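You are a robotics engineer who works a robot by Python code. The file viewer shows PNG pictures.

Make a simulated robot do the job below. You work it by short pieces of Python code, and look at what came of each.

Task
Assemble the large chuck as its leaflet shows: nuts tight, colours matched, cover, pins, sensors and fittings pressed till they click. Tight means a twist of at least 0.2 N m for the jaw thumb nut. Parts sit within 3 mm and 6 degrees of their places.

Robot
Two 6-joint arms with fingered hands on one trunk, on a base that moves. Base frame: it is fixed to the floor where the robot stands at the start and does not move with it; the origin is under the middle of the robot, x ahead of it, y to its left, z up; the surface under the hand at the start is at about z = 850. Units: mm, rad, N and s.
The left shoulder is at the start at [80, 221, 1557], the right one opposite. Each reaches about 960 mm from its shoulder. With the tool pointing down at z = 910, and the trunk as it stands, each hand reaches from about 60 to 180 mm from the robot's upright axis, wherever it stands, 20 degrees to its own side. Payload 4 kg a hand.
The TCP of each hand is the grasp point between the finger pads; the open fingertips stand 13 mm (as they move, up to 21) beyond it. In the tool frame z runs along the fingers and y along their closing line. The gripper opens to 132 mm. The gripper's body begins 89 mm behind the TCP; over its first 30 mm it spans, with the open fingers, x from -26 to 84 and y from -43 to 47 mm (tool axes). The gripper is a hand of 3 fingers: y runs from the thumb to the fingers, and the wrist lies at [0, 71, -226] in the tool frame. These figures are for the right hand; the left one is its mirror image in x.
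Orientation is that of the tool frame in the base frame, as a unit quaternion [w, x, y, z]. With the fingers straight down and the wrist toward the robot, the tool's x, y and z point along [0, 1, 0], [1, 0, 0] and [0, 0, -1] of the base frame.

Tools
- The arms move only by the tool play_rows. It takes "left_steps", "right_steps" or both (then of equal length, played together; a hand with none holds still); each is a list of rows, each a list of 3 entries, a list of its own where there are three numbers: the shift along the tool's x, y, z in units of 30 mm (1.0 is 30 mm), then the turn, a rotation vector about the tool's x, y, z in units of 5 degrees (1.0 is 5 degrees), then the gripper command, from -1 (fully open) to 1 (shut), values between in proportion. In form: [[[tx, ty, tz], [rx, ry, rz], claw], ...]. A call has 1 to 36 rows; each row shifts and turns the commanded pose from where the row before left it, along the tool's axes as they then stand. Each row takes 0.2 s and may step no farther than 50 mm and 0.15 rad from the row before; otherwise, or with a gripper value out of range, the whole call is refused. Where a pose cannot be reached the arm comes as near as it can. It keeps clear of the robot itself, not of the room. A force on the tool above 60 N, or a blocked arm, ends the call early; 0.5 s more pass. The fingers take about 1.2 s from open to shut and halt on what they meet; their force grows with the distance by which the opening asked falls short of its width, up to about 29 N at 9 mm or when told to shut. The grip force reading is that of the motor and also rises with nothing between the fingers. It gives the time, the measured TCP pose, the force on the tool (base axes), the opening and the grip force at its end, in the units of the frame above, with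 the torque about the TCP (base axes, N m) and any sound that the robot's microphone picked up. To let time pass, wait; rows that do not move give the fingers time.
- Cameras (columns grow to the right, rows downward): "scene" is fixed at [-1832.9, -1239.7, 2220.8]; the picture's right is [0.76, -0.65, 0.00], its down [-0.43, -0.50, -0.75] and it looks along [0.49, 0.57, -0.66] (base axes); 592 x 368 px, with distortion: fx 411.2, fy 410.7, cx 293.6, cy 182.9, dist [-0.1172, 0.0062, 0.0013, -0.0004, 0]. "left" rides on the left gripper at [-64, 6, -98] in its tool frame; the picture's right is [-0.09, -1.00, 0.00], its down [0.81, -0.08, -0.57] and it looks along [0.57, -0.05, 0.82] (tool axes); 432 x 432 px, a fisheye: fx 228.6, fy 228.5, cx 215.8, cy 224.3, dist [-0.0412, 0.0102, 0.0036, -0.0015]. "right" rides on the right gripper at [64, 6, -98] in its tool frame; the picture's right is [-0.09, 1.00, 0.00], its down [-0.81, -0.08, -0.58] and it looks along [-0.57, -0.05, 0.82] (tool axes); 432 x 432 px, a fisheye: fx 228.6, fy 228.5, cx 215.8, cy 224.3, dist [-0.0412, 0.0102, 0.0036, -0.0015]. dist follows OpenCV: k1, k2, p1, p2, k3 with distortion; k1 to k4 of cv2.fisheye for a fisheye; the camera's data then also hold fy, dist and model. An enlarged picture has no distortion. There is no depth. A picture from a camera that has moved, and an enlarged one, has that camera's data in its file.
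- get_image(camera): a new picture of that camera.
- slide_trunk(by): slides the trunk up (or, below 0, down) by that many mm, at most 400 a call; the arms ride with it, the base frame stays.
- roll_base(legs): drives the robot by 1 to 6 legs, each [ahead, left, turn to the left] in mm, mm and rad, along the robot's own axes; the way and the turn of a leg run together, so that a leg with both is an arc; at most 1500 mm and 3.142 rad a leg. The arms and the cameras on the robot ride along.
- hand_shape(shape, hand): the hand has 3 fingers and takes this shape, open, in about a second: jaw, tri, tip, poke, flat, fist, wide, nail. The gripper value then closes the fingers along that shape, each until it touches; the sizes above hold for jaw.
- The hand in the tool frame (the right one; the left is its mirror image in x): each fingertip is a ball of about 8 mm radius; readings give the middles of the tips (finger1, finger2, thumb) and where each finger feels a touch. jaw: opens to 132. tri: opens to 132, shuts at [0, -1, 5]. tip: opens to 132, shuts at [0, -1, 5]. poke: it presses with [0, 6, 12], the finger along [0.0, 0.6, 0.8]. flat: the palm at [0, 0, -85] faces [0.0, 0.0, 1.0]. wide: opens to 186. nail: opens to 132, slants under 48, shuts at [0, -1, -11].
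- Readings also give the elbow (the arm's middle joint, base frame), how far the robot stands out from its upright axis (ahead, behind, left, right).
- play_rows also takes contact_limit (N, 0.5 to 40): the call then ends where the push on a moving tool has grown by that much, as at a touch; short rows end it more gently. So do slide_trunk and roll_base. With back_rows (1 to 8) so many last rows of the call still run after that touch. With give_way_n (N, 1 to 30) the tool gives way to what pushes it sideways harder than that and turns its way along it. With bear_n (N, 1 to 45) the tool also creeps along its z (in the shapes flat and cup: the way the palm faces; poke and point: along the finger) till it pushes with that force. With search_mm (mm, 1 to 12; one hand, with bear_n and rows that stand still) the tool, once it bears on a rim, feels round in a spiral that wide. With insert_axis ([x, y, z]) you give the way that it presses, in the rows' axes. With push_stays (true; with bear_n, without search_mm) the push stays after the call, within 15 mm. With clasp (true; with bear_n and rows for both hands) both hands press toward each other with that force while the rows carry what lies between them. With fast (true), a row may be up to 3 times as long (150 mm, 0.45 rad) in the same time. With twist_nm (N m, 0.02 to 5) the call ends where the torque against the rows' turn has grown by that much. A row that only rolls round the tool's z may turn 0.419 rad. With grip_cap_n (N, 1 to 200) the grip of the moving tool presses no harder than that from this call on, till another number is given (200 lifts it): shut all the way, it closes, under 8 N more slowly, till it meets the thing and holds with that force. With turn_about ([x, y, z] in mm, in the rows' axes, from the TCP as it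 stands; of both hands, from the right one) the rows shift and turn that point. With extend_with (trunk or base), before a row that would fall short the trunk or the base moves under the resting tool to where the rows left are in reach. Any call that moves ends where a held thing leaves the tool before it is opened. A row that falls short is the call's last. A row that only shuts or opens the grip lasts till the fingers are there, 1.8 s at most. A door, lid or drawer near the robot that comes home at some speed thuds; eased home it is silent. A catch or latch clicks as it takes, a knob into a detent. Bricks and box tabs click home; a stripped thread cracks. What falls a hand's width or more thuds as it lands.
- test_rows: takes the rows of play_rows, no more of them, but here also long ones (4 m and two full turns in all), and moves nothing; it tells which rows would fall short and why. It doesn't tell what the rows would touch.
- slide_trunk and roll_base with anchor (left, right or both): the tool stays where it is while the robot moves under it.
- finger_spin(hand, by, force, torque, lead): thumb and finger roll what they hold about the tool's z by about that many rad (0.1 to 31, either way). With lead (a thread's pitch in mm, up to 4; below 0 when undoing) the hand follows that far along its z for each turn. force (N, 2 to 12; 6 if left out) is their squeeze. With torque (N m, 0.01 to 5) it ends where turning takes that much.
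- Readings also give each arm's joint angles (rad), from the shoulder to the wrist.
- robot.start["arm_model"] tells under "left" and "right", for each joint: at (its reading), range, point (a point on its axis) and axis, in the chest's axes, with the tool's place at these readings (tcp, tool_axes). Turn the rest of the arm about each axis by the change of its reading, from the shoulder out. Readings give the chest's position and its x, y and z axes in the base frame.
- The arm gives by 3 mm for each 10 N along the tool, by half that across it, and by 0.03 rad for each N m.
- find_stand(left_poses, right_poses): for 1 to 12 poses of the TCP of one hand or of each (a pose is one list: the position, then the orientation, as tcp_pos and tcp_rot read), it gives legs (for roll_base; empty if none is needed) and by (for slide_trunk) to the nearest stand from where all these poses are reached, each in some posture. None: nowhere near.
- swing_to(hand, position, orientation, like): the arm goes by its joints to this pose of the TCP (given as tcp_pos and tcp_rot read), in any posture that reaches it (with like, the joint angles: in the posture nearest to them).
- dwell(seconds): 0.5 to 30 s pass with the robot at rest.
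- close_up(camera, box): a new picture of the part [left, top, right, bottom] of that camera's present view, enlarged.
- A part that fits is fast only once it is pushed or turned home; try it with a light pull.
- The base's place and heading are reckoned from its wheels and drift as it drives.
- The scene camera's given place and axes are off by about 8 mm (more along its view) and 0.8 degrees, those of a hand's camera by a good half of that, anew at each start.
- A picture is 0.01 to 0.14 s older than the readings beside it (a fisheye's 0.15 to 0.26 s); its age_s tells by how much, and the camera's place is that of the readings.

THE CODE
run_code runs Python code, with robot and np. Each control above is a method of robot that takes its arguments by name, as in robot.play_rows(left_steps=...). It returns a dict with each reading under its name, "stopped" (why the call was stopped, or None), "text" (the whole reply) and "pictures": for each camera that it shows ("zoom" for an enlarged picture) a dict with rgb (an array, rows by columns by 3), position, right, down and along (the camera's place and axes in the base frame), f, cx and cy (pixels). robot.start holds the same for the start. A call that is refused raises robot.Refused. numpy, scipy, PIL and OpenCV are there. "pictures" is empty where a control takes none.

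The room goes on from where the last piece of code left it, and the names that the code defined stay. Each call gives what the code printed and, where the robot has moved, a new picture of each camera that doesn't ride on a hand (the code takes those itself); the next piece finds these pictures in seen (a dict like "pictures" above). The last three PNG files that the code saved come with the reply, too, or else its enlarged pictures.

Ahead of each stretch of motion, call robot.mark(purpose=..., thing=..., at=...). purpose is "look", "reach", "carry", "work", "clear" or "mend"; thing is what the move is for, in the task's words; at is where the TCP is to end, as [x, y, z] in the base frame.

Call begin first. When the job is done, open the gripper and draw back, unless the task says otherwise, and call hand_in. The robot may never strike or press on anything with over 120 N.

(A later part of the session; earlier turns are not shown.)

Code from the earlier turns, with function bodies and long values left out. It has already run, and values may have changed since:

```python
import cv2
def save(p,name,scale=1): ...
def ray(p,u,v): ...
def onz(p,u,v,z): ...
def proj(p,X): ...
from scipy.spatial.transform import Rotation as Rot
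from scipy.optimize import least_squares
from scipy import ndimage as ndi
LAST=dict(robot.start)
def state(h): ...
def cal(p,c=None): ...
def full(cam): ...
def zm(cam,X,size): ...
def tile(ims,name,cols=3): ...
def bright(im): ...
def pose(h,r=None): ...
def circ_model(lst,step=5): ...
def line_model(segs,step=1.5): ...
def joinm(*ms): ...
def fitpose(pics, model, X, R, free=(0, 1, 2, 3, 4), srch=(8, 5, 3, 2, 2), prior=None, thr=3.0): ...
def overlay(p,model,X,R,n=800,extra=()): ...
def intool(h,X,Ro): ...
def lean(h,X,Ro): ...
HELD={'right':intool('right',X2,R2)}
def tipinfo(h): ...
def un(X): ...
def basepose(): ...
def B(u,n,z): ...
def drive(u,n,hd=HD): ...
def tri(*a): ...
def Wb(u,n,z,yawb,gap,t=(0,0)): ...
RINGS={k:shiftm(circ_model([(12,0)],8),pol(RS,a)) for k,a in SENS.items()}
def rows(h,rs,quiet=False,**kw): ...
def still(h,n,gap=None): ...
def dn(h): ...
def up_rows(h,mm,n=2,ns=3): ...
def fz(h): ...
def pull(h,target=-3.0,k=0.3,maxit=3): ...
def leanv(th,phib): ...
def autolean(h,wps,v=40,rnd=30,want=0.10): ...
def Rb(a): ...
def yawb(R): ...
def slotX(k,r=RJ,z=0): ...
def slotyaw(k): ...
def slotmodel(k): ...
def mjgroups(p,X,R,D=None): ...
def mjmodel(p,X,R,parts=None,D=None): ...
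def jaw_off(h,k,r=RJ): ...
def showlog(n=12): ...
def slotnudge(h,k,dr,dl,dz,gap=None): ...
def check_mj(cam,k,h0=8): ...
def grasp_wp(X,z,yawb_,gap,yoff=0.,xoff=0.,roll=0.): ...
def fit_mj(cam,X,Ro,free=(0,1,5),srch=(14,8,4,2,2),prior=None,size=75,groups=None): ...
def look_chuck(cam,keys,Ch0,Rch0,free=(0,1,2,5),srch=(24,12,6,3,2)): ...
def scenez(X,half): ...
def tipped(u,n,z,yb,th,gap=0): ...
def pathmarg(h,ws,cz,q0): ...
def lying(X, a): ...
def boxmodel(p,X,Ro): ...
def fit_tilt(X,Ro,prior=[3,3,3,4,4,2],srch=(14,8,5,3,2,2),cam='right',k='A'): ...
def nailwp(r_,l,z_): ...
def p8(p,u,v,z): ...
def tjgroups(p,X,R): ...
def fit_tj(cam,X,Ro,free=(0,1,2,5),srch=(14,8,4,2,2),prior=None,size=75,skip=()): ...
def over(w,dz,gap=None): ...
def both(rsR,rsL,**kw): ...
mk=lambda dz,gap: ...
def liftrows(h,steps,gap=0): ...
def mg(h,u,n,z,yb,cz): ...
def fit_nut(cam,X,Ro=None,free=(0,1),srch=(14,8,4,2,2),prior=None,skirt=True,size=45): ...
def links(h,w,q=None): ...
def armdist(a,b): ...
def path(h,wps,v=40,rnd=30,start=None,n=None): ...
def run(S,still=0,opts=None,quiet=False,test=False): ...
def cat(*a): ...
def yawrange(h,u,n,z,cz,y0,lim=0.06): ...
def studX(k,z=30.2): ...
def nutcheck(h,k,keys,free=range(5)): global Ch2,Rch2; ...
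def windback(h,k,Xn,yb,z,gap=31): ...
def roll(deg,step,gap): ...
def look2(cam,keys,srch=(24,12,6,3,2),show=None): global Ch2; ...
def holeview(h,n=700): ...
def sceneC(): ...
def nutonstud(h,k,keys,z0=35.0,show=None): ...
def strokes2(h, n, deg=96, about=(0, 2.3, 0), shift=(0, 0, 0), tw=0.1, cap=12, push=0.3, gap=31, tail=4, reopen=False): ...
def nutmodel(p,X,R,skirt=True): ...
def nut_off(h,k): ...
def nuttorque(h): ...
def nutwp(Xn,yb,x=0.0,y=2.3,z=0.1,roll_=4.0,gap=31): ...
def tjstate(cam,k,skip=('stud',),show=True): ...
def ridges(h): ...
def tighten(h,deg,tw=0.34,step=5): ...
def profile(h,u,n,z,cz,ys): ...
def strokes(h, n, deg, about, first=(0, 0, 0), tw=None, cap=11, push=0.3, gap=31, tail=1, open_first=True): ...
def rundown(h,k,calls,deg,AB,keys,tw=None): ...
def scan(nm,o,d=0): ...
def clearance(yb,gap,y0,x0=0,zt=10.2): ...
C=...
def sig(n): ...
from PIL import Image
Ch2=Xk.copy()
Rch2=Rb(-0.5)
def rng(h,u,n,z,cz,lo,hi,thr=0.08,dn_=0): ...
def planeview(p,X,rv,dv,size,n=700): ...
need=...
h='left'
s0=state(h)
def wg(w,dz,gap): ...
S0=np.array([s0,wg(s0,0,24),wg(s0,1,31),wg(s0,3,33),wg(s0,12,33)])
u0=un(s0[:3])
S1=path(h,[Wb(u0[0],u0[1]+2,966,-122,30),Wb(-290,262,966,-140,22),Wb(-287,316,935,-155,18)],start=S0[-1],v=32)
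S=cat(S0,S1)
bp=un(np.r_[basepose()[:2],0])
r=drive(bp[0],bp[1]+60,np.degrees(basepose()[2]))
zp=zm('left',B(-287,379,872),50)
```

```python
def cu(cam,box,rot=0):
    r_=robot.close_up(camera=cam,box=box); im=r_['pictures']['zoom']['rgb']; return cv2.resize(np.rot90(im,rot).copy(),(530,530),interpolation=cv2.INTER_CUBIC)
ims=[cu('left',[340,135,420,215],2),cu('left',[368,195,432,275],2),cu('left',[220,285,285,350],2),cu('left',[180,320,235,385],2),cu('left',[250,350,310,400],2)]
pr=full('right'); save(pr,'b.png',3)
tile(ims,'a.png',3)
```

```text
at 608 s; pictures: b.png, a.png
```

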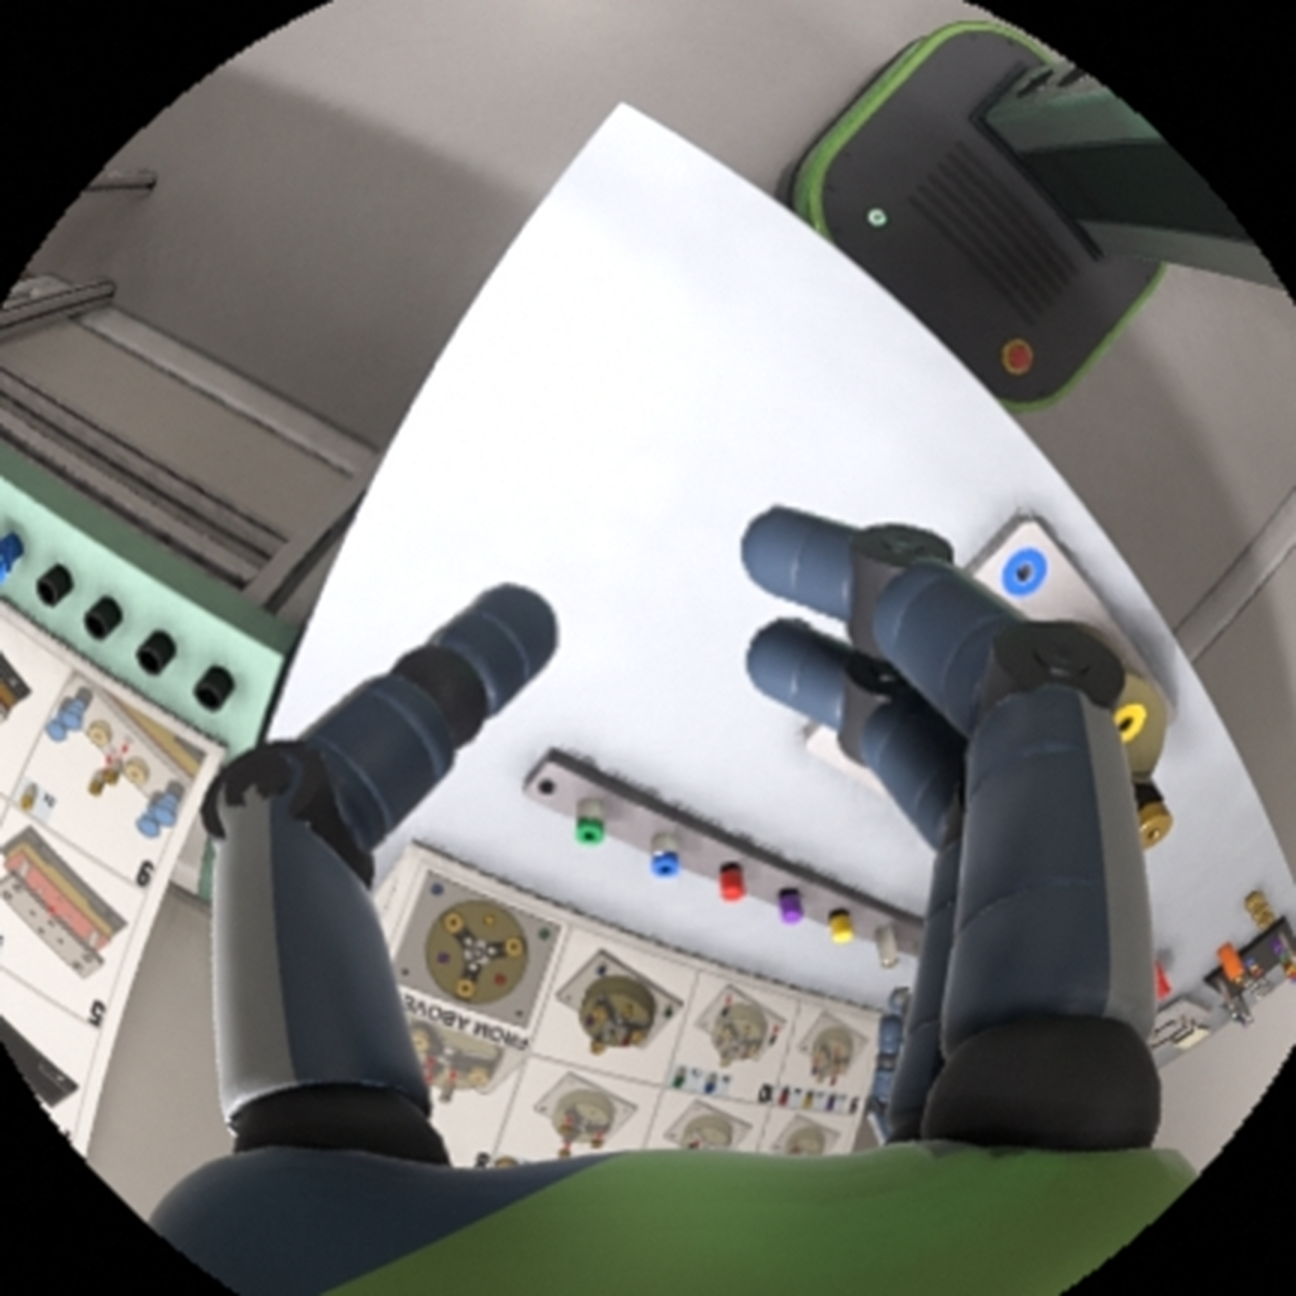

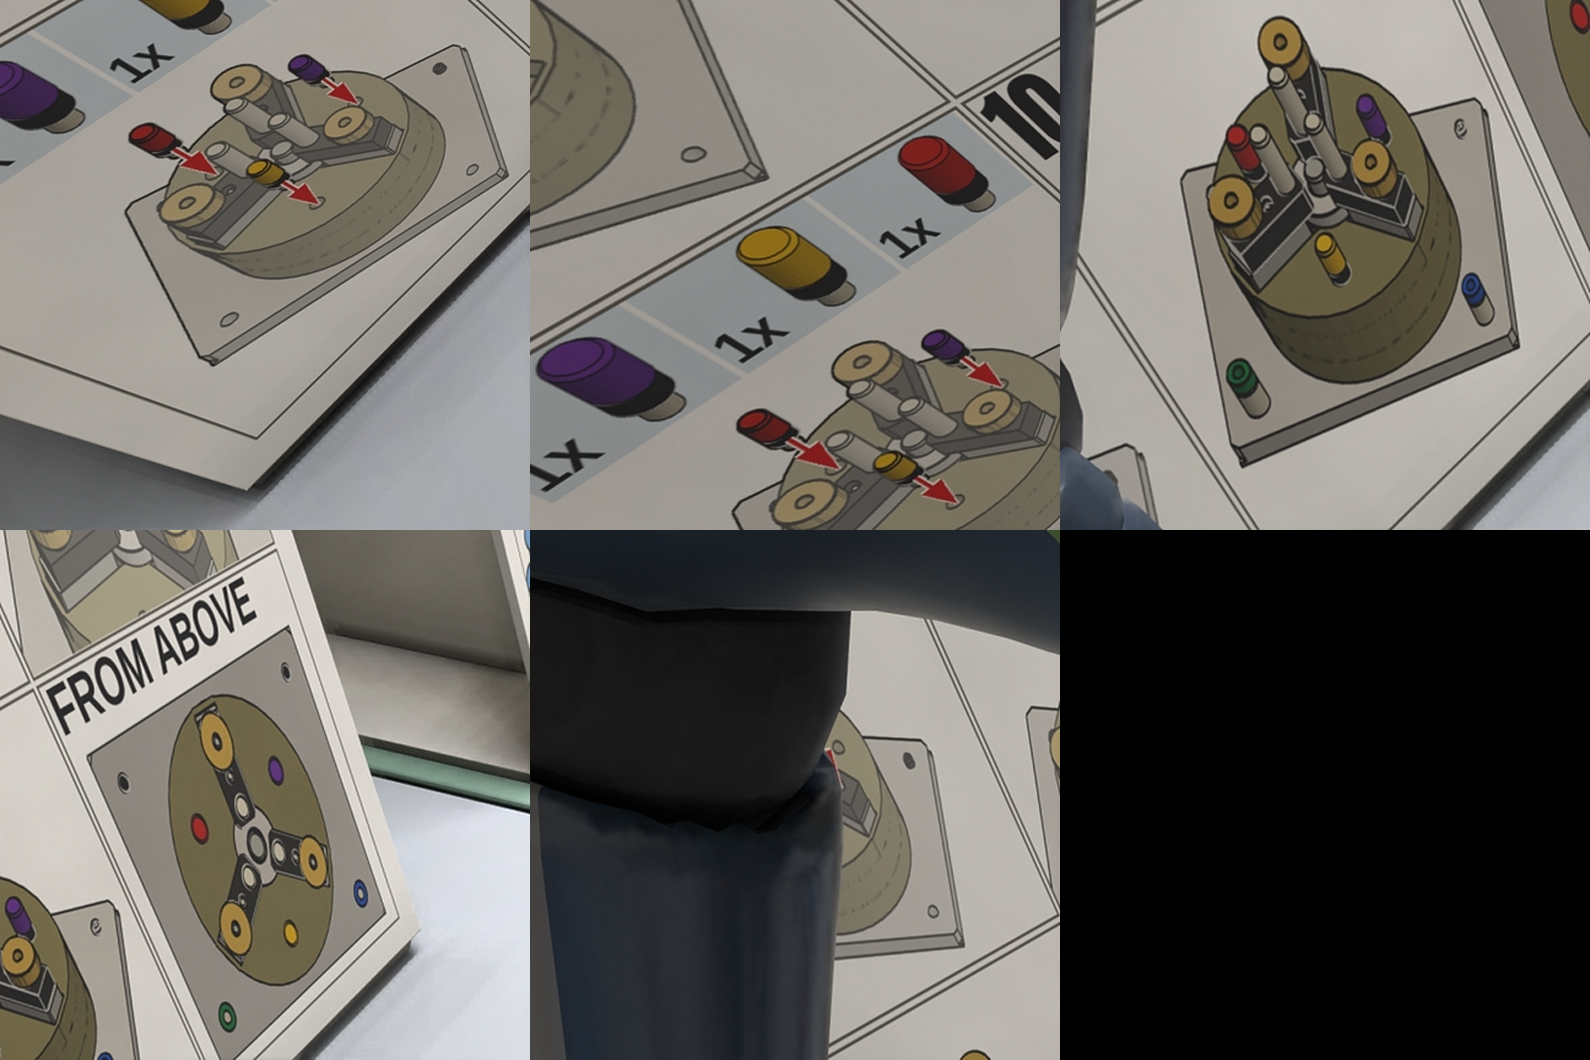

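```python
def cylm(p,X,Ro,G,parts=None):
    # G: R radius, L body length, ch chamfer height, rt top radius, rs/Ls stem ; origin = top centre
    c=Ro.T@(p['position']-X); al=np.degrees(np.arctan2(c[1],c[0])); d=np.hypot(c[0],c[1]); R_=G['R']; be=np.degrees(np.arccos(min(1,R_/max(d,R_+0.1))))
    parts=parts or G.get('parts',('rim','side','bot')); ms=[]
    if 'top' in parts: ms.append(circ_model([(G['rt'],0)],10))
    if 'rim' in parts: ms.append(circ_model([(R_,-G['ch'])],8))
    if 'rimfar' in parts: ms.append(circ_model([(R_,-G['ch'],(al+95,al+265))],8))
    if 'side' in parts:
        for s in (-1,1):
            a=np.radians(al+s*be); e=np.array([np.cos(a),np.sin(a),0])*R_; ms.append(line_model([(e-[0,0,G['ch']+0.5],e-[0,0,G['L']-0.5])],1.0))
    if 'bot' in parts: ms.append(circ_model([(R_,-G['L'],(al-75,al+76))],6))
    if 'stem' in parts: ms.append(circ_model([(G['rs'],-G['L']-G['Ls'],(al-60,al+61))],8))
    for rr,zz,*arc in G.get('extra',()): ms.append(circ_model([(rr,zz)] if not arc else [(rr,zz,(al+arc[0][0],al+arc[0][1]))],8))
    return joinm(*ms)
def fitshape(pics,X,Ro,G,keys,free=(0,1),srch=(12,6,3,2,2),parts=None,thr=2.5):
    X=np.array(X,float); G=dict(G); free=list(free); ims=[ndi.gaussian_filter(bright(p['rgb']).astype(np.float32),(0.8,0.8,0)) for p in pics]
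    for k in srch:
        data=[]
        for p,img in zip(pics,ims):
            P,D=cylm(p,X,Ro,G,parts); uv=proj(p,X+P@Ro.T); t=proj(p,X+(P+0.05*D)@Ro.T)-uv; t/=np.linalg.norm(t,axis=1,keepdims=True); nrm=np.stack([-t[:,1],t[:,0]],1)
            ss=np.arange(-k-1,k+1.01,0.25); q=(uv[:,None,:]+ss[None,:,None]*nrm[:,None,:]).astype(np.float32)
            pf=cv2.remap(img,q[...,0],q[...,1],cv2.INTER_LINEAR); gr=np.linalg.norm(ndi.gaussian_filter1d(pf,2,axis=1,order=1),axis=2)*4
            gw=gr*np.exp(-0.5*(ss/(k*1.2))**2); j=gw[:,4:-4].argmax(1)+4; ii=np.arange(len(j)); ok=(gr[ii,j]>thr)&(gr[ii,j]>=gr[ii,j-1])&(gr[ii,j]>=gr[ii,j+1])
            data.append((p,ok,(uv+ss[j][:,None]*nrm)[ok],nrm[ok],P))
        G0=dict(G); dP=[]
        for (p,ok,e,nr,P) in data:
            l=[]
            for key in keys:
                G1=dict(G0); G1[key]+=1e-3; P1=cylm(p,X,Ro,G1,parts)[0]; l.append((P1-P)/1e-3 if P1.shape==P.shape else 0*P)
            dP.append(l)
        def ap(x):
            d=np.zeros(6); d[free]=x[:len(free)]; return X+d[:3],Rot.from_rotvec(d[3:]/50).as_matrix()@Ro
        def f(x):
            Xn,Rn=ap(x); return np.concatenate([((proj(p,Xn+(P+sum(xx*dd for xx,dd in zip(x[len(free):],l)))[ok]@Rn.T)-e)*nr).sum(1) for (p,ok,e,nr,P),l in zip(data,dP)])
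        s=least_squares(f,np.zeros(len(free)+len(keys)),loss='cauchy',f_scale=max(0.5,k/4)); X,Ro=ap(s.x)
        for key,xx in zip(keys,s.x[len(free):]): G[key]=G[key]+xx
    return X,Ro,G,(int((np.abs(s.fun)<0.8).sum()),sum(len(d[4]) for d in data))
PIN=dict(R=6.0,L=28.0,ch=1.3,rt=4.7,rs=4.0,Ls=7.0)
zp=zm('left',B(-287,379,875),36)
X0=onz(zp,218,310,886.0); print(un(X0))
ims=[]
X0=onz(zm('left',B(-287,379,872),50),218,283,886.0); print(un(X0))
X,Ro,G_,n_=fitshape([zp],X0,np.eye(3),PIN,['R','L'],srch=(20,12,6,3,2,2)); print(un(X),G_,n_)
ims.append(overlay(zp,cylm(zp,X,Ro,G_,('top','rim','side','bot')),X,Ro,750))
zr=zm('right',X-[0,0,14],50); ims.append(overlay(zr,cylm(zr,X,Ro,G_,('top','rim','side','bot')),X,Ro,750))
tile(ims,'a.png',2)
```

```text
[-291.1  381.3  886. ]
[-287.7  379.5  886. ]
[-287.5  379.5  886. ] {'R': np.float64(6.228134087382476), 'L': np.float64(29.86814799104197), 'ch': 1.3, 'rt': 4.7, 'rs': 4.0, 'Ls': 7.0} (78, 125)
at 608 s; pictures: a.png
```

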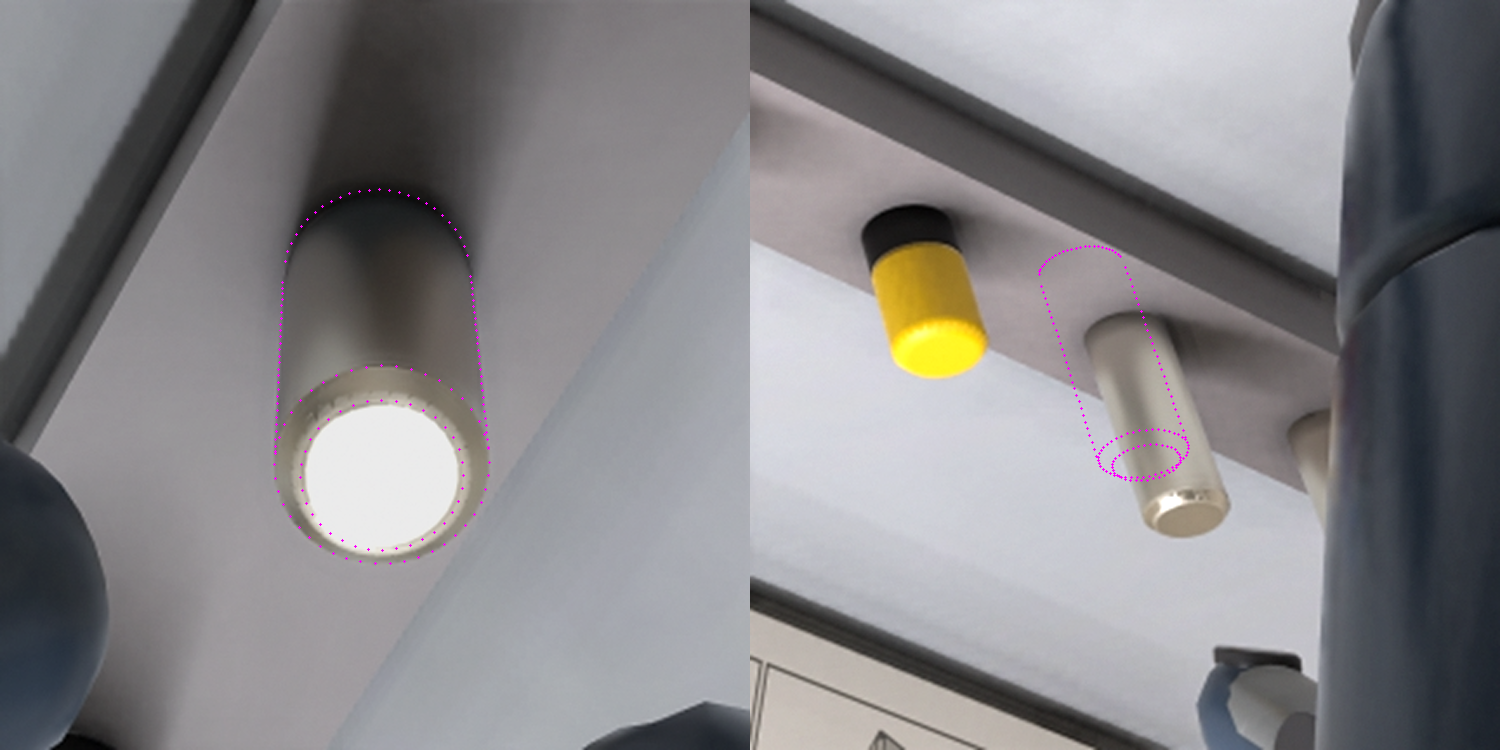

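```python
k_=432/750
Xt=tri((zp,382*k_,477*k_),(zr,(1187-750)*k_,518*k_)); print(un(Xt))
for p_,u,v in ((zp,382*k_,477*k_),(zr,(1187-750)*k_,518*k_)):
    o,d=ray(cal(p_),u,v); print('miss',np.linalg.norm(np.cross(Xt-o,d)),un(o),un(d))
Xl,Rl,zs=look_chuck('left',['red','green'],Ch2,Rch2,srch=(40,24,12,6,3,2)); ims=[overlay(z_,joinm(RINGS['red'],RINGS['green']),Xl,Rl,400) for z_ in zs]
Xr,Rr,zs=look_chuck('right',['blue','yellow'],Ch2,Rch2,srch=(40,24,12,6,3,2)); ims+=[overlay(z_,joinm(RINGS['blue'],RINGS['yellow']),Xr,Rr,400) for z_ in zs]
tile(ims,'a.png',4)
```

```text
[-284.5  377.9  893.8]
miss 0.18895069012316304 [-227.7  343.4 1033.9] [-0.4  0.2 -0.9]
miss 0.18895069012332932 [-629.8  157.7 1098. ] [ 0.8  0.5 -0.4]
chuck [-350.5  215.3  903.6] rot -0.49 [0. 0.] (55, 180)
chuck [-346.7  215.9  902.8] rot -0.58 [0. 0.] (48, 180)
at 608 s; pictures: a.png
```

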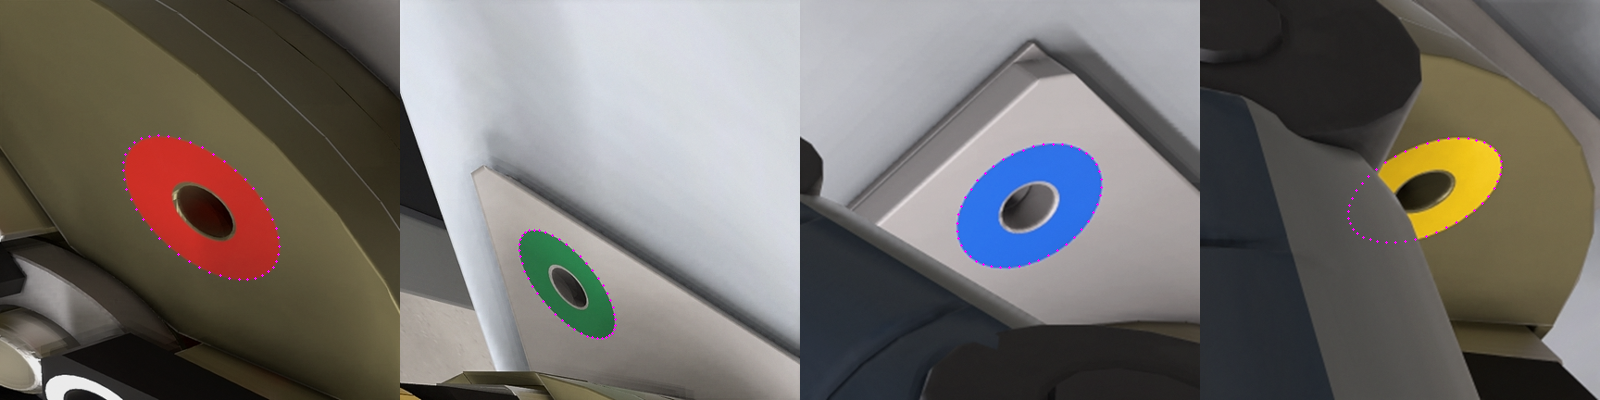

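```python
dRL=Xl-Xr; print(un(dRL))
zr=zm('right',Xt-[0,0,14],50); zr2=dict(zr); zr2['position']=np.array(zr['position'])+dRL
print([k for k in zr.keys()])
Xt2=tri((zp,382*k_,477*k_),(zr,216,216)) 
for zz_,lab in ((zr,'raw'),(zr2,'corr')):
    G0=dict(PIN); G0['R']=5.9; G0['L']=28.3
    X,Ro,G_,n_=fitshape([zp,zz_],Xt+([0,0,0] if lab=='raw' else B(0.8,-0.4,2)),np.eye(3),G0,['R','L'],free=(0,1,2),srch=(14,8,4,3,2,2)); print(lab,un(X),G_,n_)
ims=[overlay(z_,cylm(z_,X,Ro,G_,('top','rim','side','bot')),X,Ro,750) for z_ in (zp,zr2)]
tile(ims,'a.png',2)
```

```text
[-3.8 -0.6  0.7]
['position', 'right', 'down', 'along', 'f', 'cx', 'cy', 'age_s', 'rgb', 'cam', 'raw', 'tcp', 't']
raw [-284.5  377.7  893.6] {'R': np.float64(5.922252947911355), 'L': np.float64(27.460040228610396), 'ch': 1.3, 'rt': 4.7, 'rs': 4.0, 'Ls': 7.0} (87, 242)
corr [-284.4  377.6  893.9] {'R': np.float64(5.899021834226688), 'L': np.float64(28.463759830422088), 'ch': 1.3, 'rt': 4.7, 'rs': 4.0, 'Ls': 7.0} (90, 246)
at 608 s; pictures: a.png
```

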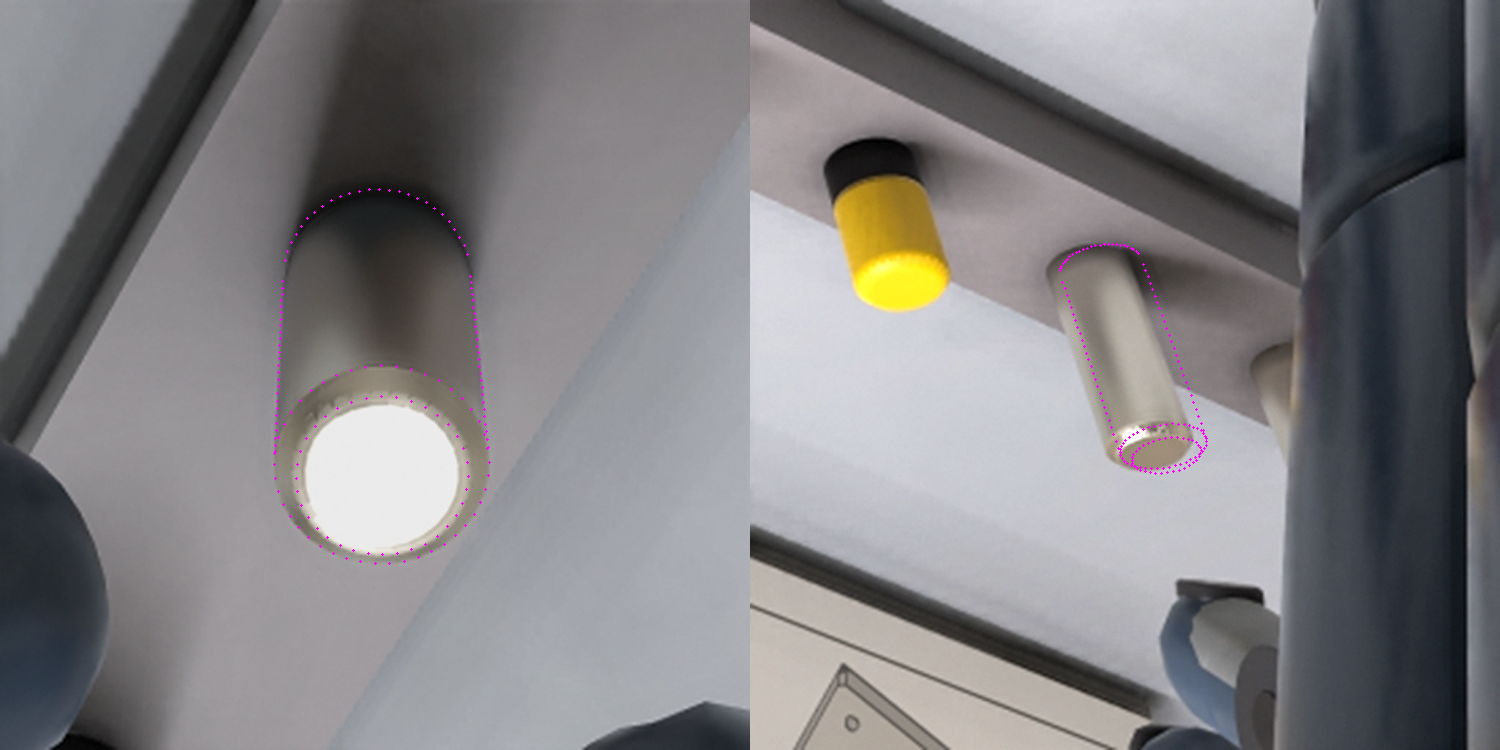

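```python
PIN=dict(R=6.0,L=28.8,ch=1.5,rt=4.4,rs=4.0,Ls=7.0)
def fitcyl(cam,X,Ro,G,free=(0,1,2),srch=(14,8,4,2,2),parts=None,size=42,prior=None,pr=True,n=750):
    zz=zm(cam,X-Ro[:,2]*G['L']*0.5,size)
    for sr in (srch,srch[-2:]):
        m=cylm(zz,X,Ro,G,parts); X,Ro,n_=fitpose(zz,m,X,Ro,free=free,srch=sr,prior=prior,thr=2.5)
    if pr: print('cyl',un(X),'tilt',np.degrees(un(Ro[:,2])[:2]),n_)
    return X,Ro,overlay(zz,cylm(zz,X,Ro,G,parts),X,Ro,n),zz
Xp,_,im,zp1=fitcyl('left',Xt,np.eye(3),PIN)
w=grasp_wp(Xp-[0,0,5.5],Xp[2]+9,-155,18,yoff=4.0,roll=4)
r=run(dict(left=path(h,[over(w,14),w],v=20)),still=3)
Xp2,_,im2,zp2=fitcyl('left',Xp,np.eye(3),PIN)
print(intool(h,Xp2,np.eye(3))[0])
X,Ro,G_,n_=fitshape([zp1,zp2],Xp2,np.eye(3),PIN,['R','L'],free=(0,1,2),srch=(6,3,2,2)); print(un(X),G_,n_)
tile([im,im2],'a.png',2)
```

```text
cyl [-285.3  378.2  890.7] tilt [0. 0.] (49, 123)
t 609.0 stopped: None
  left unz [-283.3  381.9  899.7] yawb -154.9 tilt [1.1 4.1] F [-0.3  0.   0. ] M [0.0, -0.01, 0.02] gap 16.8 gf 0.2
     miss left [ 0.2 -0.3  0.1] [0.1 0.1 0.2]
cyl [-155157.2   70938.  -326671.1] tilt [0. 0.] (61, 123)
[170306.8 -22460.8 326738.3]
[-157038.8   72756.  -332604.9] {'R': np.float64(-6.689873137147623), 'L': np.float64(-22.286524634602003), 'ch': 1.5, 'rt': 4.4, 'rs': 4.0, 'Ls': 7.0} (183, 562)
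at 609 s; pictures: scene, a.png
```

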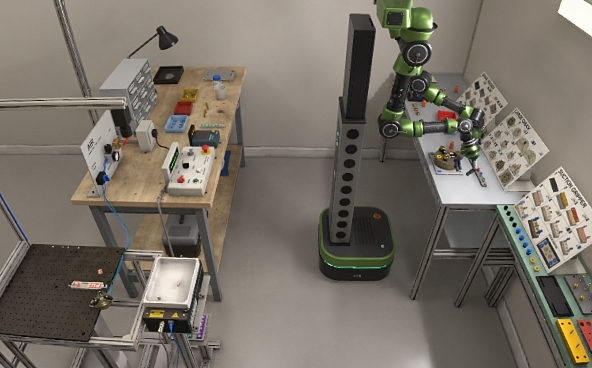

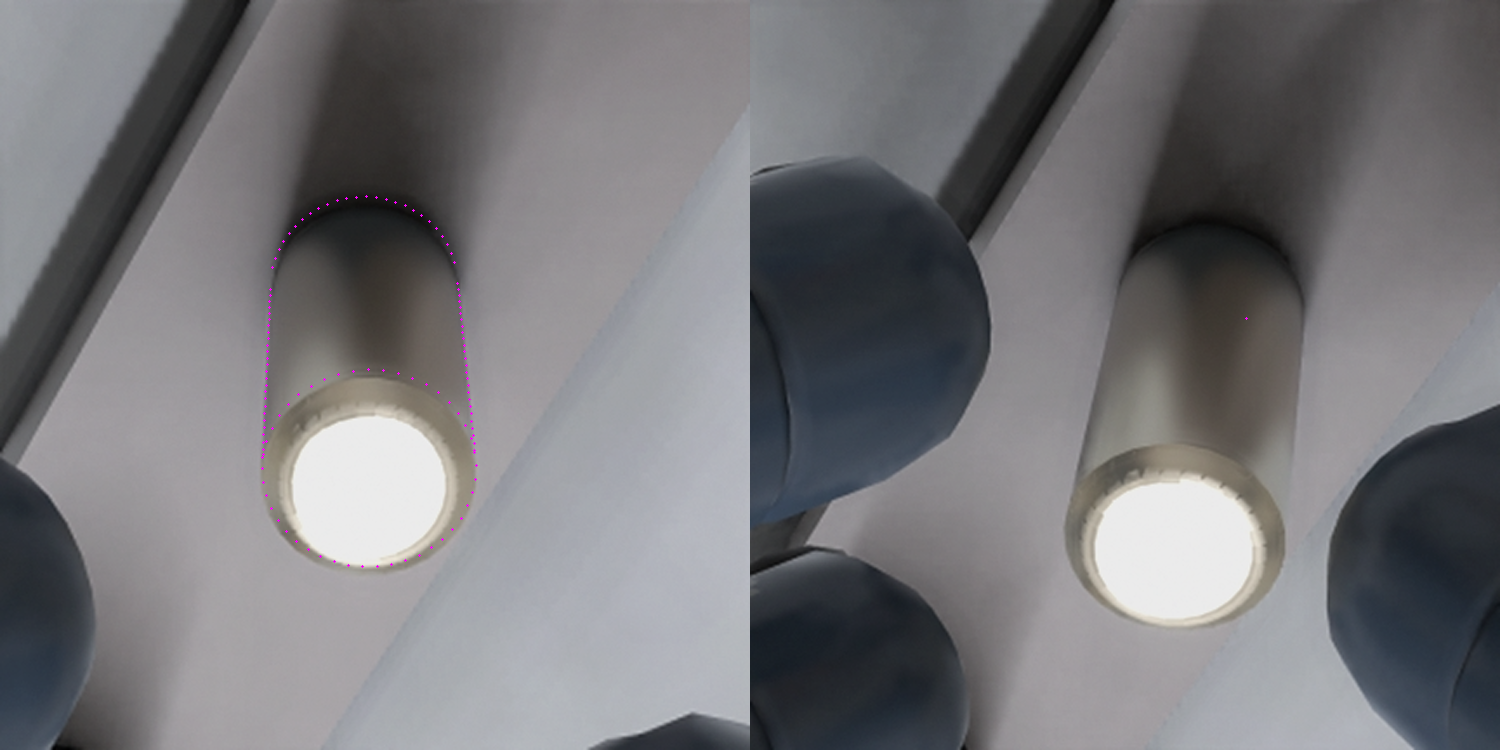

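```python
def coarse(zz,m,X,Ro,rad=5,step=0.25,clip=12):
    img=ndi.gaussian_filter(bright(zz['rgb']).astype(np.float32),(1.6,1.6,0)); gx=cv2.Sobel(img,cv2.CV_32F,1,0)/8; gy=cv2.Sobel(img,cv2.CV_32F,0,1)/8
    P,D=m; uv=proj(zz,X+P@Ro.T); t=proj(zz,X+(P+0.05*D)@Ro.T)-uv; t/=np.linalg.norm(t,axis=1,keepdims=True); nr=np.stack([-t[:,1],t[:,0]],1)
    s=zz['f']/((X-zz['position'])@zz['along']); a=np.arange(-rad,rad+1e-6,step)*s; A,Bq=np.meshgrid(a,a); d=np.stack([A.ravel(),Bq.ravel()],1)
    q=(uv[None]+d[:,None]).astype(np.float32); Gx=cv2.remap(gx,q[...,0],q[...,1],cv2.INTER_LINEAR); Gy=cv2.remap(gy,q[...,0],q[...,1],cv2.INTER_LINEAR)
    sc=np.sqrt(np.minimum(np.linalg.norm(Gx*nr[None,:,0:1]+Gy*nr[None,:,1:2],axis=2),clip/3)).mean(1); j=sc.argmax()
    return X+(d[j,0]*np.array(zz['right'])+d[j,1]*np.array(zz['down']))/s,sc[j]
def fitcyl(cam,X,Ro,G,free=(0,1,2),srch=(5,3,2,2),parts=None,size=42,prior=(4,4,4,6,6,6),pr=True,n=750,rad=4,zz=None,keepz=False):
    zz=zz or zm(cam,X-Ro[:,2]*G['L']*0.5,size); z0=X[2]
    if rad:
        X,_=coarse(zz,cylm(zz,X,Ro,G,parts),X,Ro,rad)
        if keepz or 2 not in free: o=np.array(zz['position']); X=o+(X-o)*(z0-o[2])/(X[2]-o[2])
    for sr in (srch,srch[-2:]):
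        m=cylm(zz,X,Ro,G,parts); X,Ro,n_=fitpose(zz,m,X,Ro,free=free,srch=sr,prior=list(prior),thr=2.0)
    if pr: print('cyl',un(X),'tilt',np.degrees(un(Ro[:,2])[:2]),n_)
    return X,Ro,overlay(zz,cylm(zz,X,Ro,G,parts),X,Ro,n),zz
Xa,_,im,_=fitcyl('left',Xt,np.eye(3),PIN,zz=zp1)
Xp2,_,im2,zp2=fitcyl('left',Xt,np.eye(3),PIN)
print(intool(h,Xp2,np.eye(3))[0])
X,Ro,G_,n_=fitshape([zp2],Xp2,np.eye(3),PIN,['L'],free=(0,1,2),srch=(4,3,2,2)); print(un(X),G_,n_)
# parallax
def rayX(zz,X): o=np.array(zz['position']); return o,(X-o)/np.linalg.norm(X-o)
A=np.zeros((3,3)); b=np.zeros(3)
for o,d in (rayX(zp1,Xa),rayX(zp2,Xp2)): Mx=np.eye(3)-np.outer(d,d); A+=Mx; b+=Mx@o
print('parallax',un(np.linalg.solve(A,b)))
tile([im,im2],'a.png',2)
```

```text
cyl [-285.2  378.2  891.8] tilt [0. 0.] (77, 123)
cyl [-283.3  381.7  893.3] tilt [0. 0.] (39, 123)
[-0.  -0.3  6.4]
[-285.2  382.7  890.3] {'R': 6.0, 'L': np.float64(30.29964110316673), 'ch': 1.5, 'rt': 4.4, 'rs': 4.0, 'Ls': 7.0} (55, 125)
parallax [-288.1  381.8  885. ]
at 609 s; pictures: a.png
```

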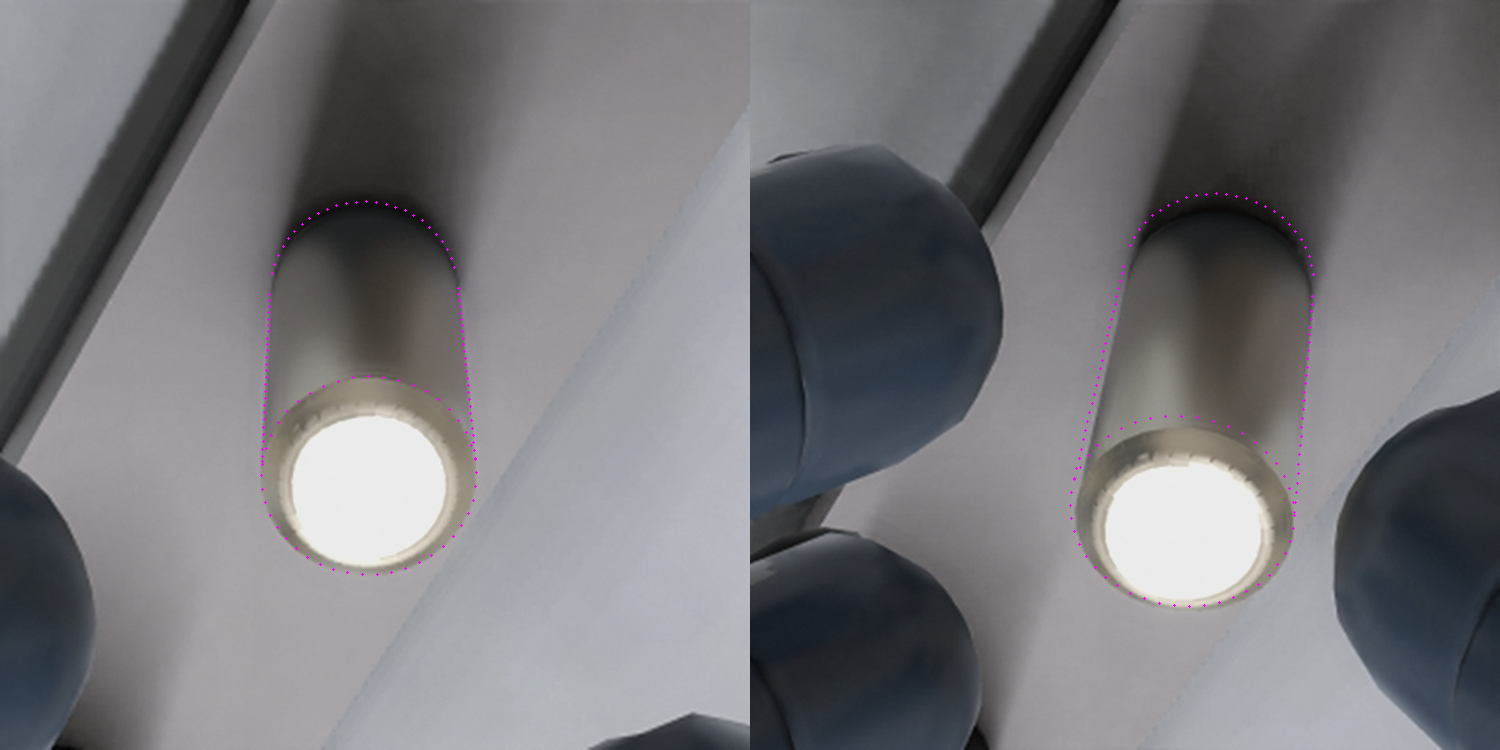

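```python
def fitcyl(cam,X,Ro,G,free=(0,1,2),srch=(4,3,2,2),parts=None,size=42,prior=(4,4,4,6,6,6),pr=True,n=750,rad=4,zz=None,dep=6,tilts=((0,0),)):
    zz=zz or zm(cam,X-Ro[:,2]*G['L']*0.5,size); z0=X[2]; o=np.array(zz['position']); d=(X-o)/np.linalg.norm(X-o)
    if rad:
        best=None
        for tl in tilts:
            R1=Rot.from_rotvec(np.radians([tl[0],tl[1],0])).as_matrix()@Ro
            for dd in (np.arange(-dep,dep+.1,1.5) if 2 in free else [0]):
                X1=X+d*dd; X1,s=coarse(zz,cylm(zz,X1,R1,G,parts),X1,R1,rad,step=0.15 if len(tilts)==1 else 0.2)
                if best is None or s>best[0]: best=(s,X1,R1)
        _,X,Ro=best
        if 2 not in free: X=o+(X-o)*(z0-o[2])/(X[2]-o[2])
    for sr in (srch,srch[-2:]):
        m=cylm(zz,X,Ro,G,parts); X,Ro,n_=fitpose(zz,m,X,Ro,free=free,srch=sr,prior=list(prior),thr=2.0)
    if pr: print('cyl',un(X),'tilt',np.degrees(un(Ro[:,2])[:2]),n_)
    return X,Ro,overlay(zz,cylm(zz,X,Ro,G,parts),X,Ro,n),zz
import time; t0=time.time()
Xa,_,im,_=fitcyl('left',Xt,np.eye(3),PIN,zz=zp1)
Xp2,_,im2,zp2=fitcyl('left',B(-285,382.5,890.5),np.eye(3),PIN,rad=2)
print(intool(h,Xp2,np.eye(3))[0],time.time()-t0)
X,Ro,G_,n_=fitshape([zp2],Xp2,np.eye(3),PIN,['L'],free=(0,1,2),srch=(4,3,2,2)); print(un(X),G_,n_)
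X,Ro,G_,n_=fitshape([zp2],X,np.eye(3),G_,['rt','ch'],free=(0,1,2),srch=(4,3,2,2),parts=('top','rim','side','bot')); print(un(X),G_,n_)
tile([im2,overlay(zp2,cylm(zp2,X,Ro,G_,('top','rim','side','bot')),X,Ro,750)],'a.png',2)
```

```text
cyl [-285.3  378.2  891.7] tilt [0. 0.] (80, 123)
cyl [-285.4  382.7  890.6] tilt [0. 0.] (81, 123)
[ 2.3 -0.6  9.2] 2.340686321258545
[-285.4  382.7  890.6] {'R': 6.0, 'L': np.float64(29.040256037675903), 'ch': 1.5, 'rt': 4.4, 'rs': 4.0, 'Ls': 7.0} (80, 123)
[-285.4  382.8  890.3] {'R': 6.0, 'L': np.float64(29.040256037675903), 'ch': np.float64(1.3079576587314419), 'rt': np.float64(4.2476669532610485), 'rs': 4.0, 'Ls': 7.0} (89, 159)
at 609 s; pictures: a.png
```

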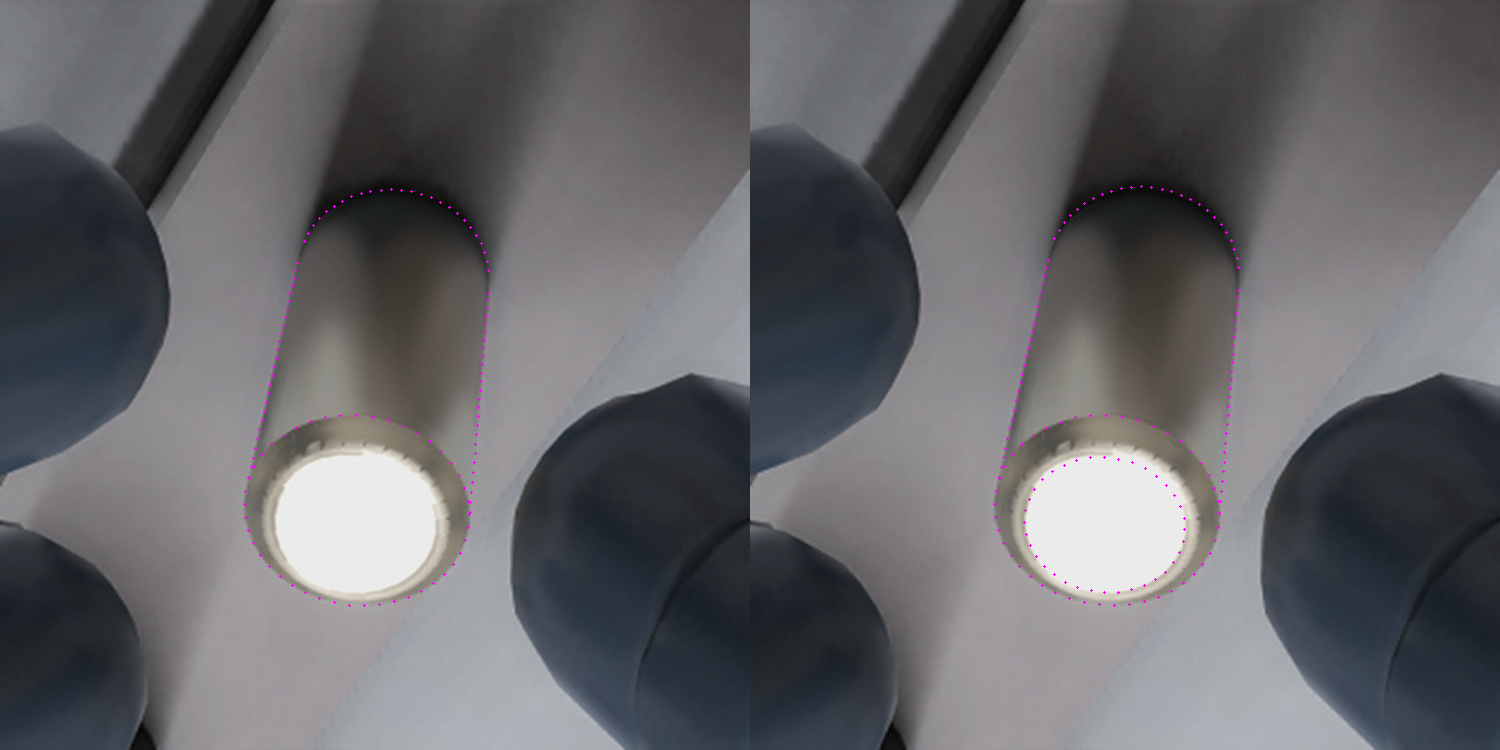

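```python
PIN.update(L=29.0,ch=1.4,rt=4.3)
w=grasp_wp(Xp2-[0,0,5.5],Xp2[2]-0.8,-155,18,yoff=3.9,xoff=0.3,roll=4)
r=run(dict(left=path(h,[over(w,6),w],v=8)),still=2)
Xp2,_,im2,zp2=fitcyl('left',Xp2,np.eye(3),PIN,rad=3,dep=4.5)
print(intool(h,Xp2,np.eye(3))[0],'at pads',intool(h,Xp2-[0,0,5.5],np.eye(3))[0],LAST[h+'_fingertips'])
Image.fromarray(im2).save('a.png')
```

```text
t 609.9 stopped: None
  left unz [-285.   386.3  889.5] yawb -154.9 tilt [0.7 3.7] F [-0.1  0.2 -0.1] M [0.0, -0.02, -0.01] gap 16.8 gf 0.1
     miss left [-1.7 -0.2 -0.2] [ 0.1 -0.3 -0.2]
cyl [-286.9  382.1  890.1] tilt [0. 0.] (79, 123)
[-0.   4.6 -0.3] at pads [-0.1  4.2  5.2] [[-11.5, 17.7, 5.2], [12.3, 16.8, 4.8], [-0.2, -17.8, 4.5]]
at 610 s; pictures: scene, a.png
```

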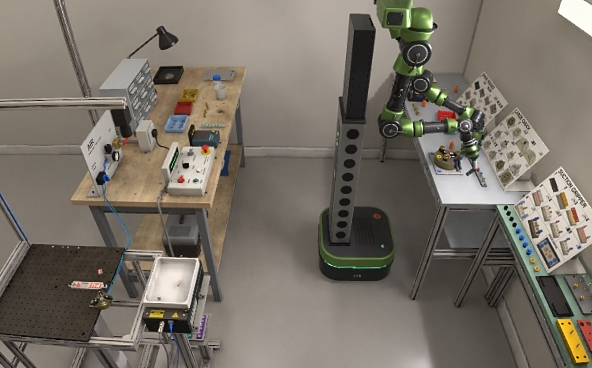

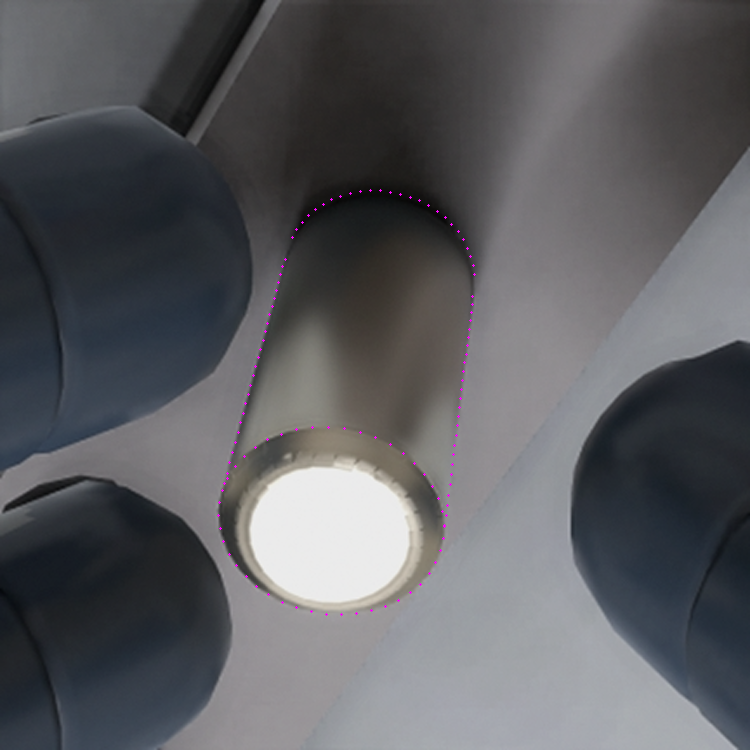

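```python
r=rows(h,still(h,3,0),grip_cap_n=4); tipinfo(h)
TL=[(a,b) for a in (-4,0,4) for b in (-4,0,4)]
Xh,Rh,im2,zp2=fitcyl('left',Xp2,np.eye(3),PIN,free=range(5),rad=2,dep=1.5,tilts=TL)
HELD[h]=lean(h,Xh,Rh)
Image.fromarray(im2).save('a.png')
```

```text
t 611.3 stopped: None
  left unz [-284.8  386.1  889.4] yawb -154.9 tilt [0.7 3.7] F [-0.1 -0.  -0.1] M [0.01, -0.02, 0.01] gap 0.1 gf 4.4
     tips [[-12.0, 8.6, 5.0], [12.0, 7.7, 6.0], [0.5, -8.7, 4.3]] touch [[-5.1, 5.8, 4.7], [6.3, 6.0, 5.3], [1.6, -1.5, 4.8]]
centres z [885.  884.  884.6]
  touch 0 [ 108.1 -459.9  885.1] dist 7.5 down -1 deg
  touch 1 [ 105.  -470.9  884.6] dist 6.0 down -5 deg
  touch 2 [ 113.5 -468.3  884.6] dist 7.3 down 0 deg
cyl [-286.9  381.6  889.9] tilt [2.9 3.1] (32, 123)
in tool [-0.03, 5.02, -0.14] axis lean deg (x,y) [-1.  -0.3]
at 611 s; pictures: scene, a.png
```

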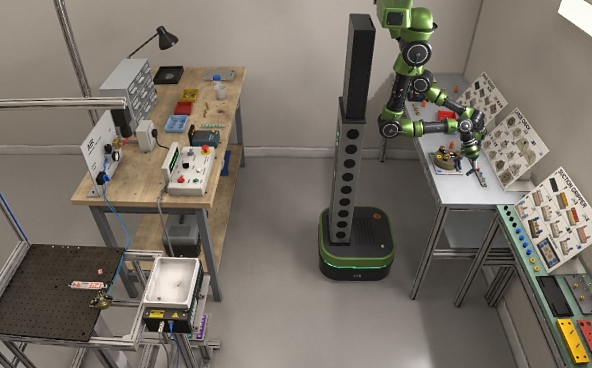

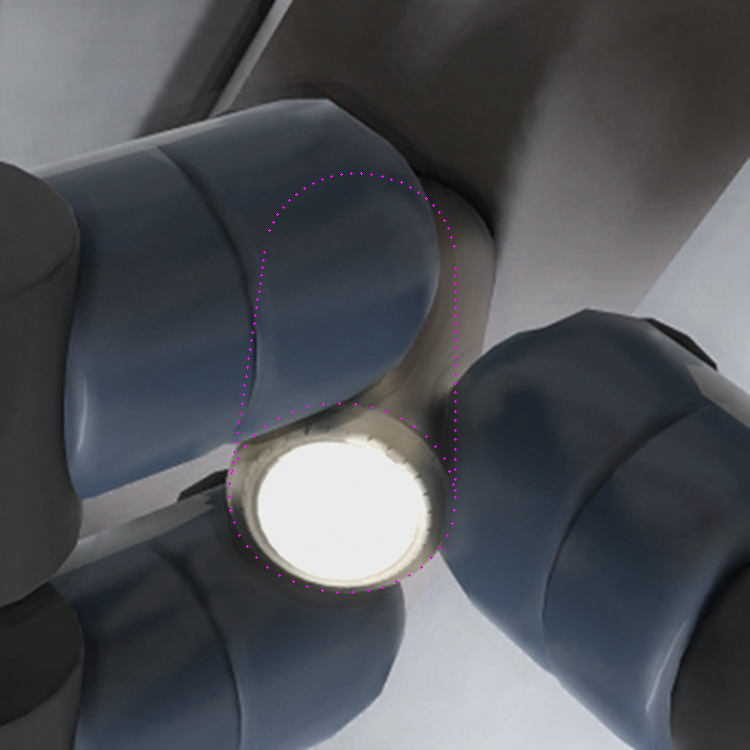

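```python
def caps(h,tips=None):
    t=np.array(LAST[h+'_fingertips'] if tips is None else tips,float); C_=[]
    for i in (0,1):
        x,a,z=t[i]; x=np.sign(x)*12; p0=np.array([x,a,z]); p1=np.array([x,a+17,-11.5]); p2=np.array([x,44.4+0.55*(a-13.5),-41]); p3=np.array([x,28,-90])
        C_+=[(p0,p1,8.0),(p1,p2,8.8),(p2,p3,9.5)]
    b=-t[2][1]; p0=np.array([0,-b,t[2][2]]); p1=np.array([0,-b-12,-13]); p2=np.array([0,-47.6-0.55*(b-16),-40]); p3=np.array([0,-28,-90])
    return C_+[(p0,p1,8.5),(p1,p2,10),(p2,p3,10.5)]
def segd(P0,P1,a,b):
    # distance between segments P0->P1 (many) and a->b
    s=np.linspace(0,1,9); Q=a+s[:,None]*(b-a); d=P1-P0; L=(d*d).sum(1)
    t=np.clip(((Q[None]-P0[:,None])*d[:,None]).sum(2)/L[:,None],0,1); return np.linalg.norm(P0[:,None]+t[...,None]*d[:,None]-Q[None],axis=2).min(1)
def visible(p,Pw,hands=('left','right'),mar=1.0):
    ok=np.ones(len(Pw),bool); o=np.array(p['position'])
    for hh in hands:
        T,R=pose(hh); P1=(Pw-T)@R; P0=np.tile(R.T@(o-T),(len(Pw),1)); P1=P1+(P0-P1)/np.linalg.norm(P0-P1,axis=1,keepdims=True)*3
        for a,b,rr in caps(hh): ok&=segd(P0,P1,a,b)>rr+mar
    return ok
_cylm=cylm
def cylm(p,X,Ro,G,parts=None):
    P,D=_cylm(p,X,Ro,G,parts)
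    if p.get('t')==LAST['time_s']:
        ok=visible(p,X+P@Ro.T,mar=0.3); P,D=P[ok],D[ok]
    return P,D
Xh,Rh,im2,zp2=fitcyl('left',Xp2,np.eye(3),PIN,free=range(5),rad=2,dep=1.5,tilts=TL,parts=('top','rim','side','bot'))
HELD[h]=lean(h,Xh,Rh)
Ch2=Xl.copy(); Ch2[2]=902.5
look2('left',['red','green'])
C,imA=tjstate('left','A'); print(Rch2.T@(C-Ch2))
tile([im2,cv2.resize(imA,(750,750))],'a.png',2)
```

```text
cyl [-286.   380.9  891. ] tilt [ 2.4 -2.8] (45, 97)
in tool [-1.1, 5.34, -1.25] axis lean deg (x,y) [-3.1  5.3]
chuck [-353.2  216.8  901.4] (19, 180)
Traceback (most recent call last):
  File "code259", line 28, in <module>
    C,imA=tjstate('left','A'); print(Rch2.T@(C-Ch2))
          ~~~~~~~^^^^^^^^^^^^
  File "code179", line 3, in tjstate
    zz=zm(cam,X+Ro@np.array([-31,0,0]),30); m=circ_model([(7.43,0)],6); C,_,n_=fitpose(zz,m,X+Ro@np.array([-31,0,0]),np.eye(3),free=(0,1),srch=(40,25,12,6,3,2))
  File "code9", line 80, in zm
    return tag(robot.close_up(camera=cam,box=[int(round(b)) for b in box])['pictures']['zoom'],cam)
               ~~~~~~~~~~~~~~^^^^^^^^^^^^^^^^^^^^^^^^^^^^^^^^^^^^^^^^^^^^^
Refused: -2 is not a number from 0 to 432
at 611 s; pictures: 1594_zoom.png, 1596_zoom.png, 1597_zoom.png
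```

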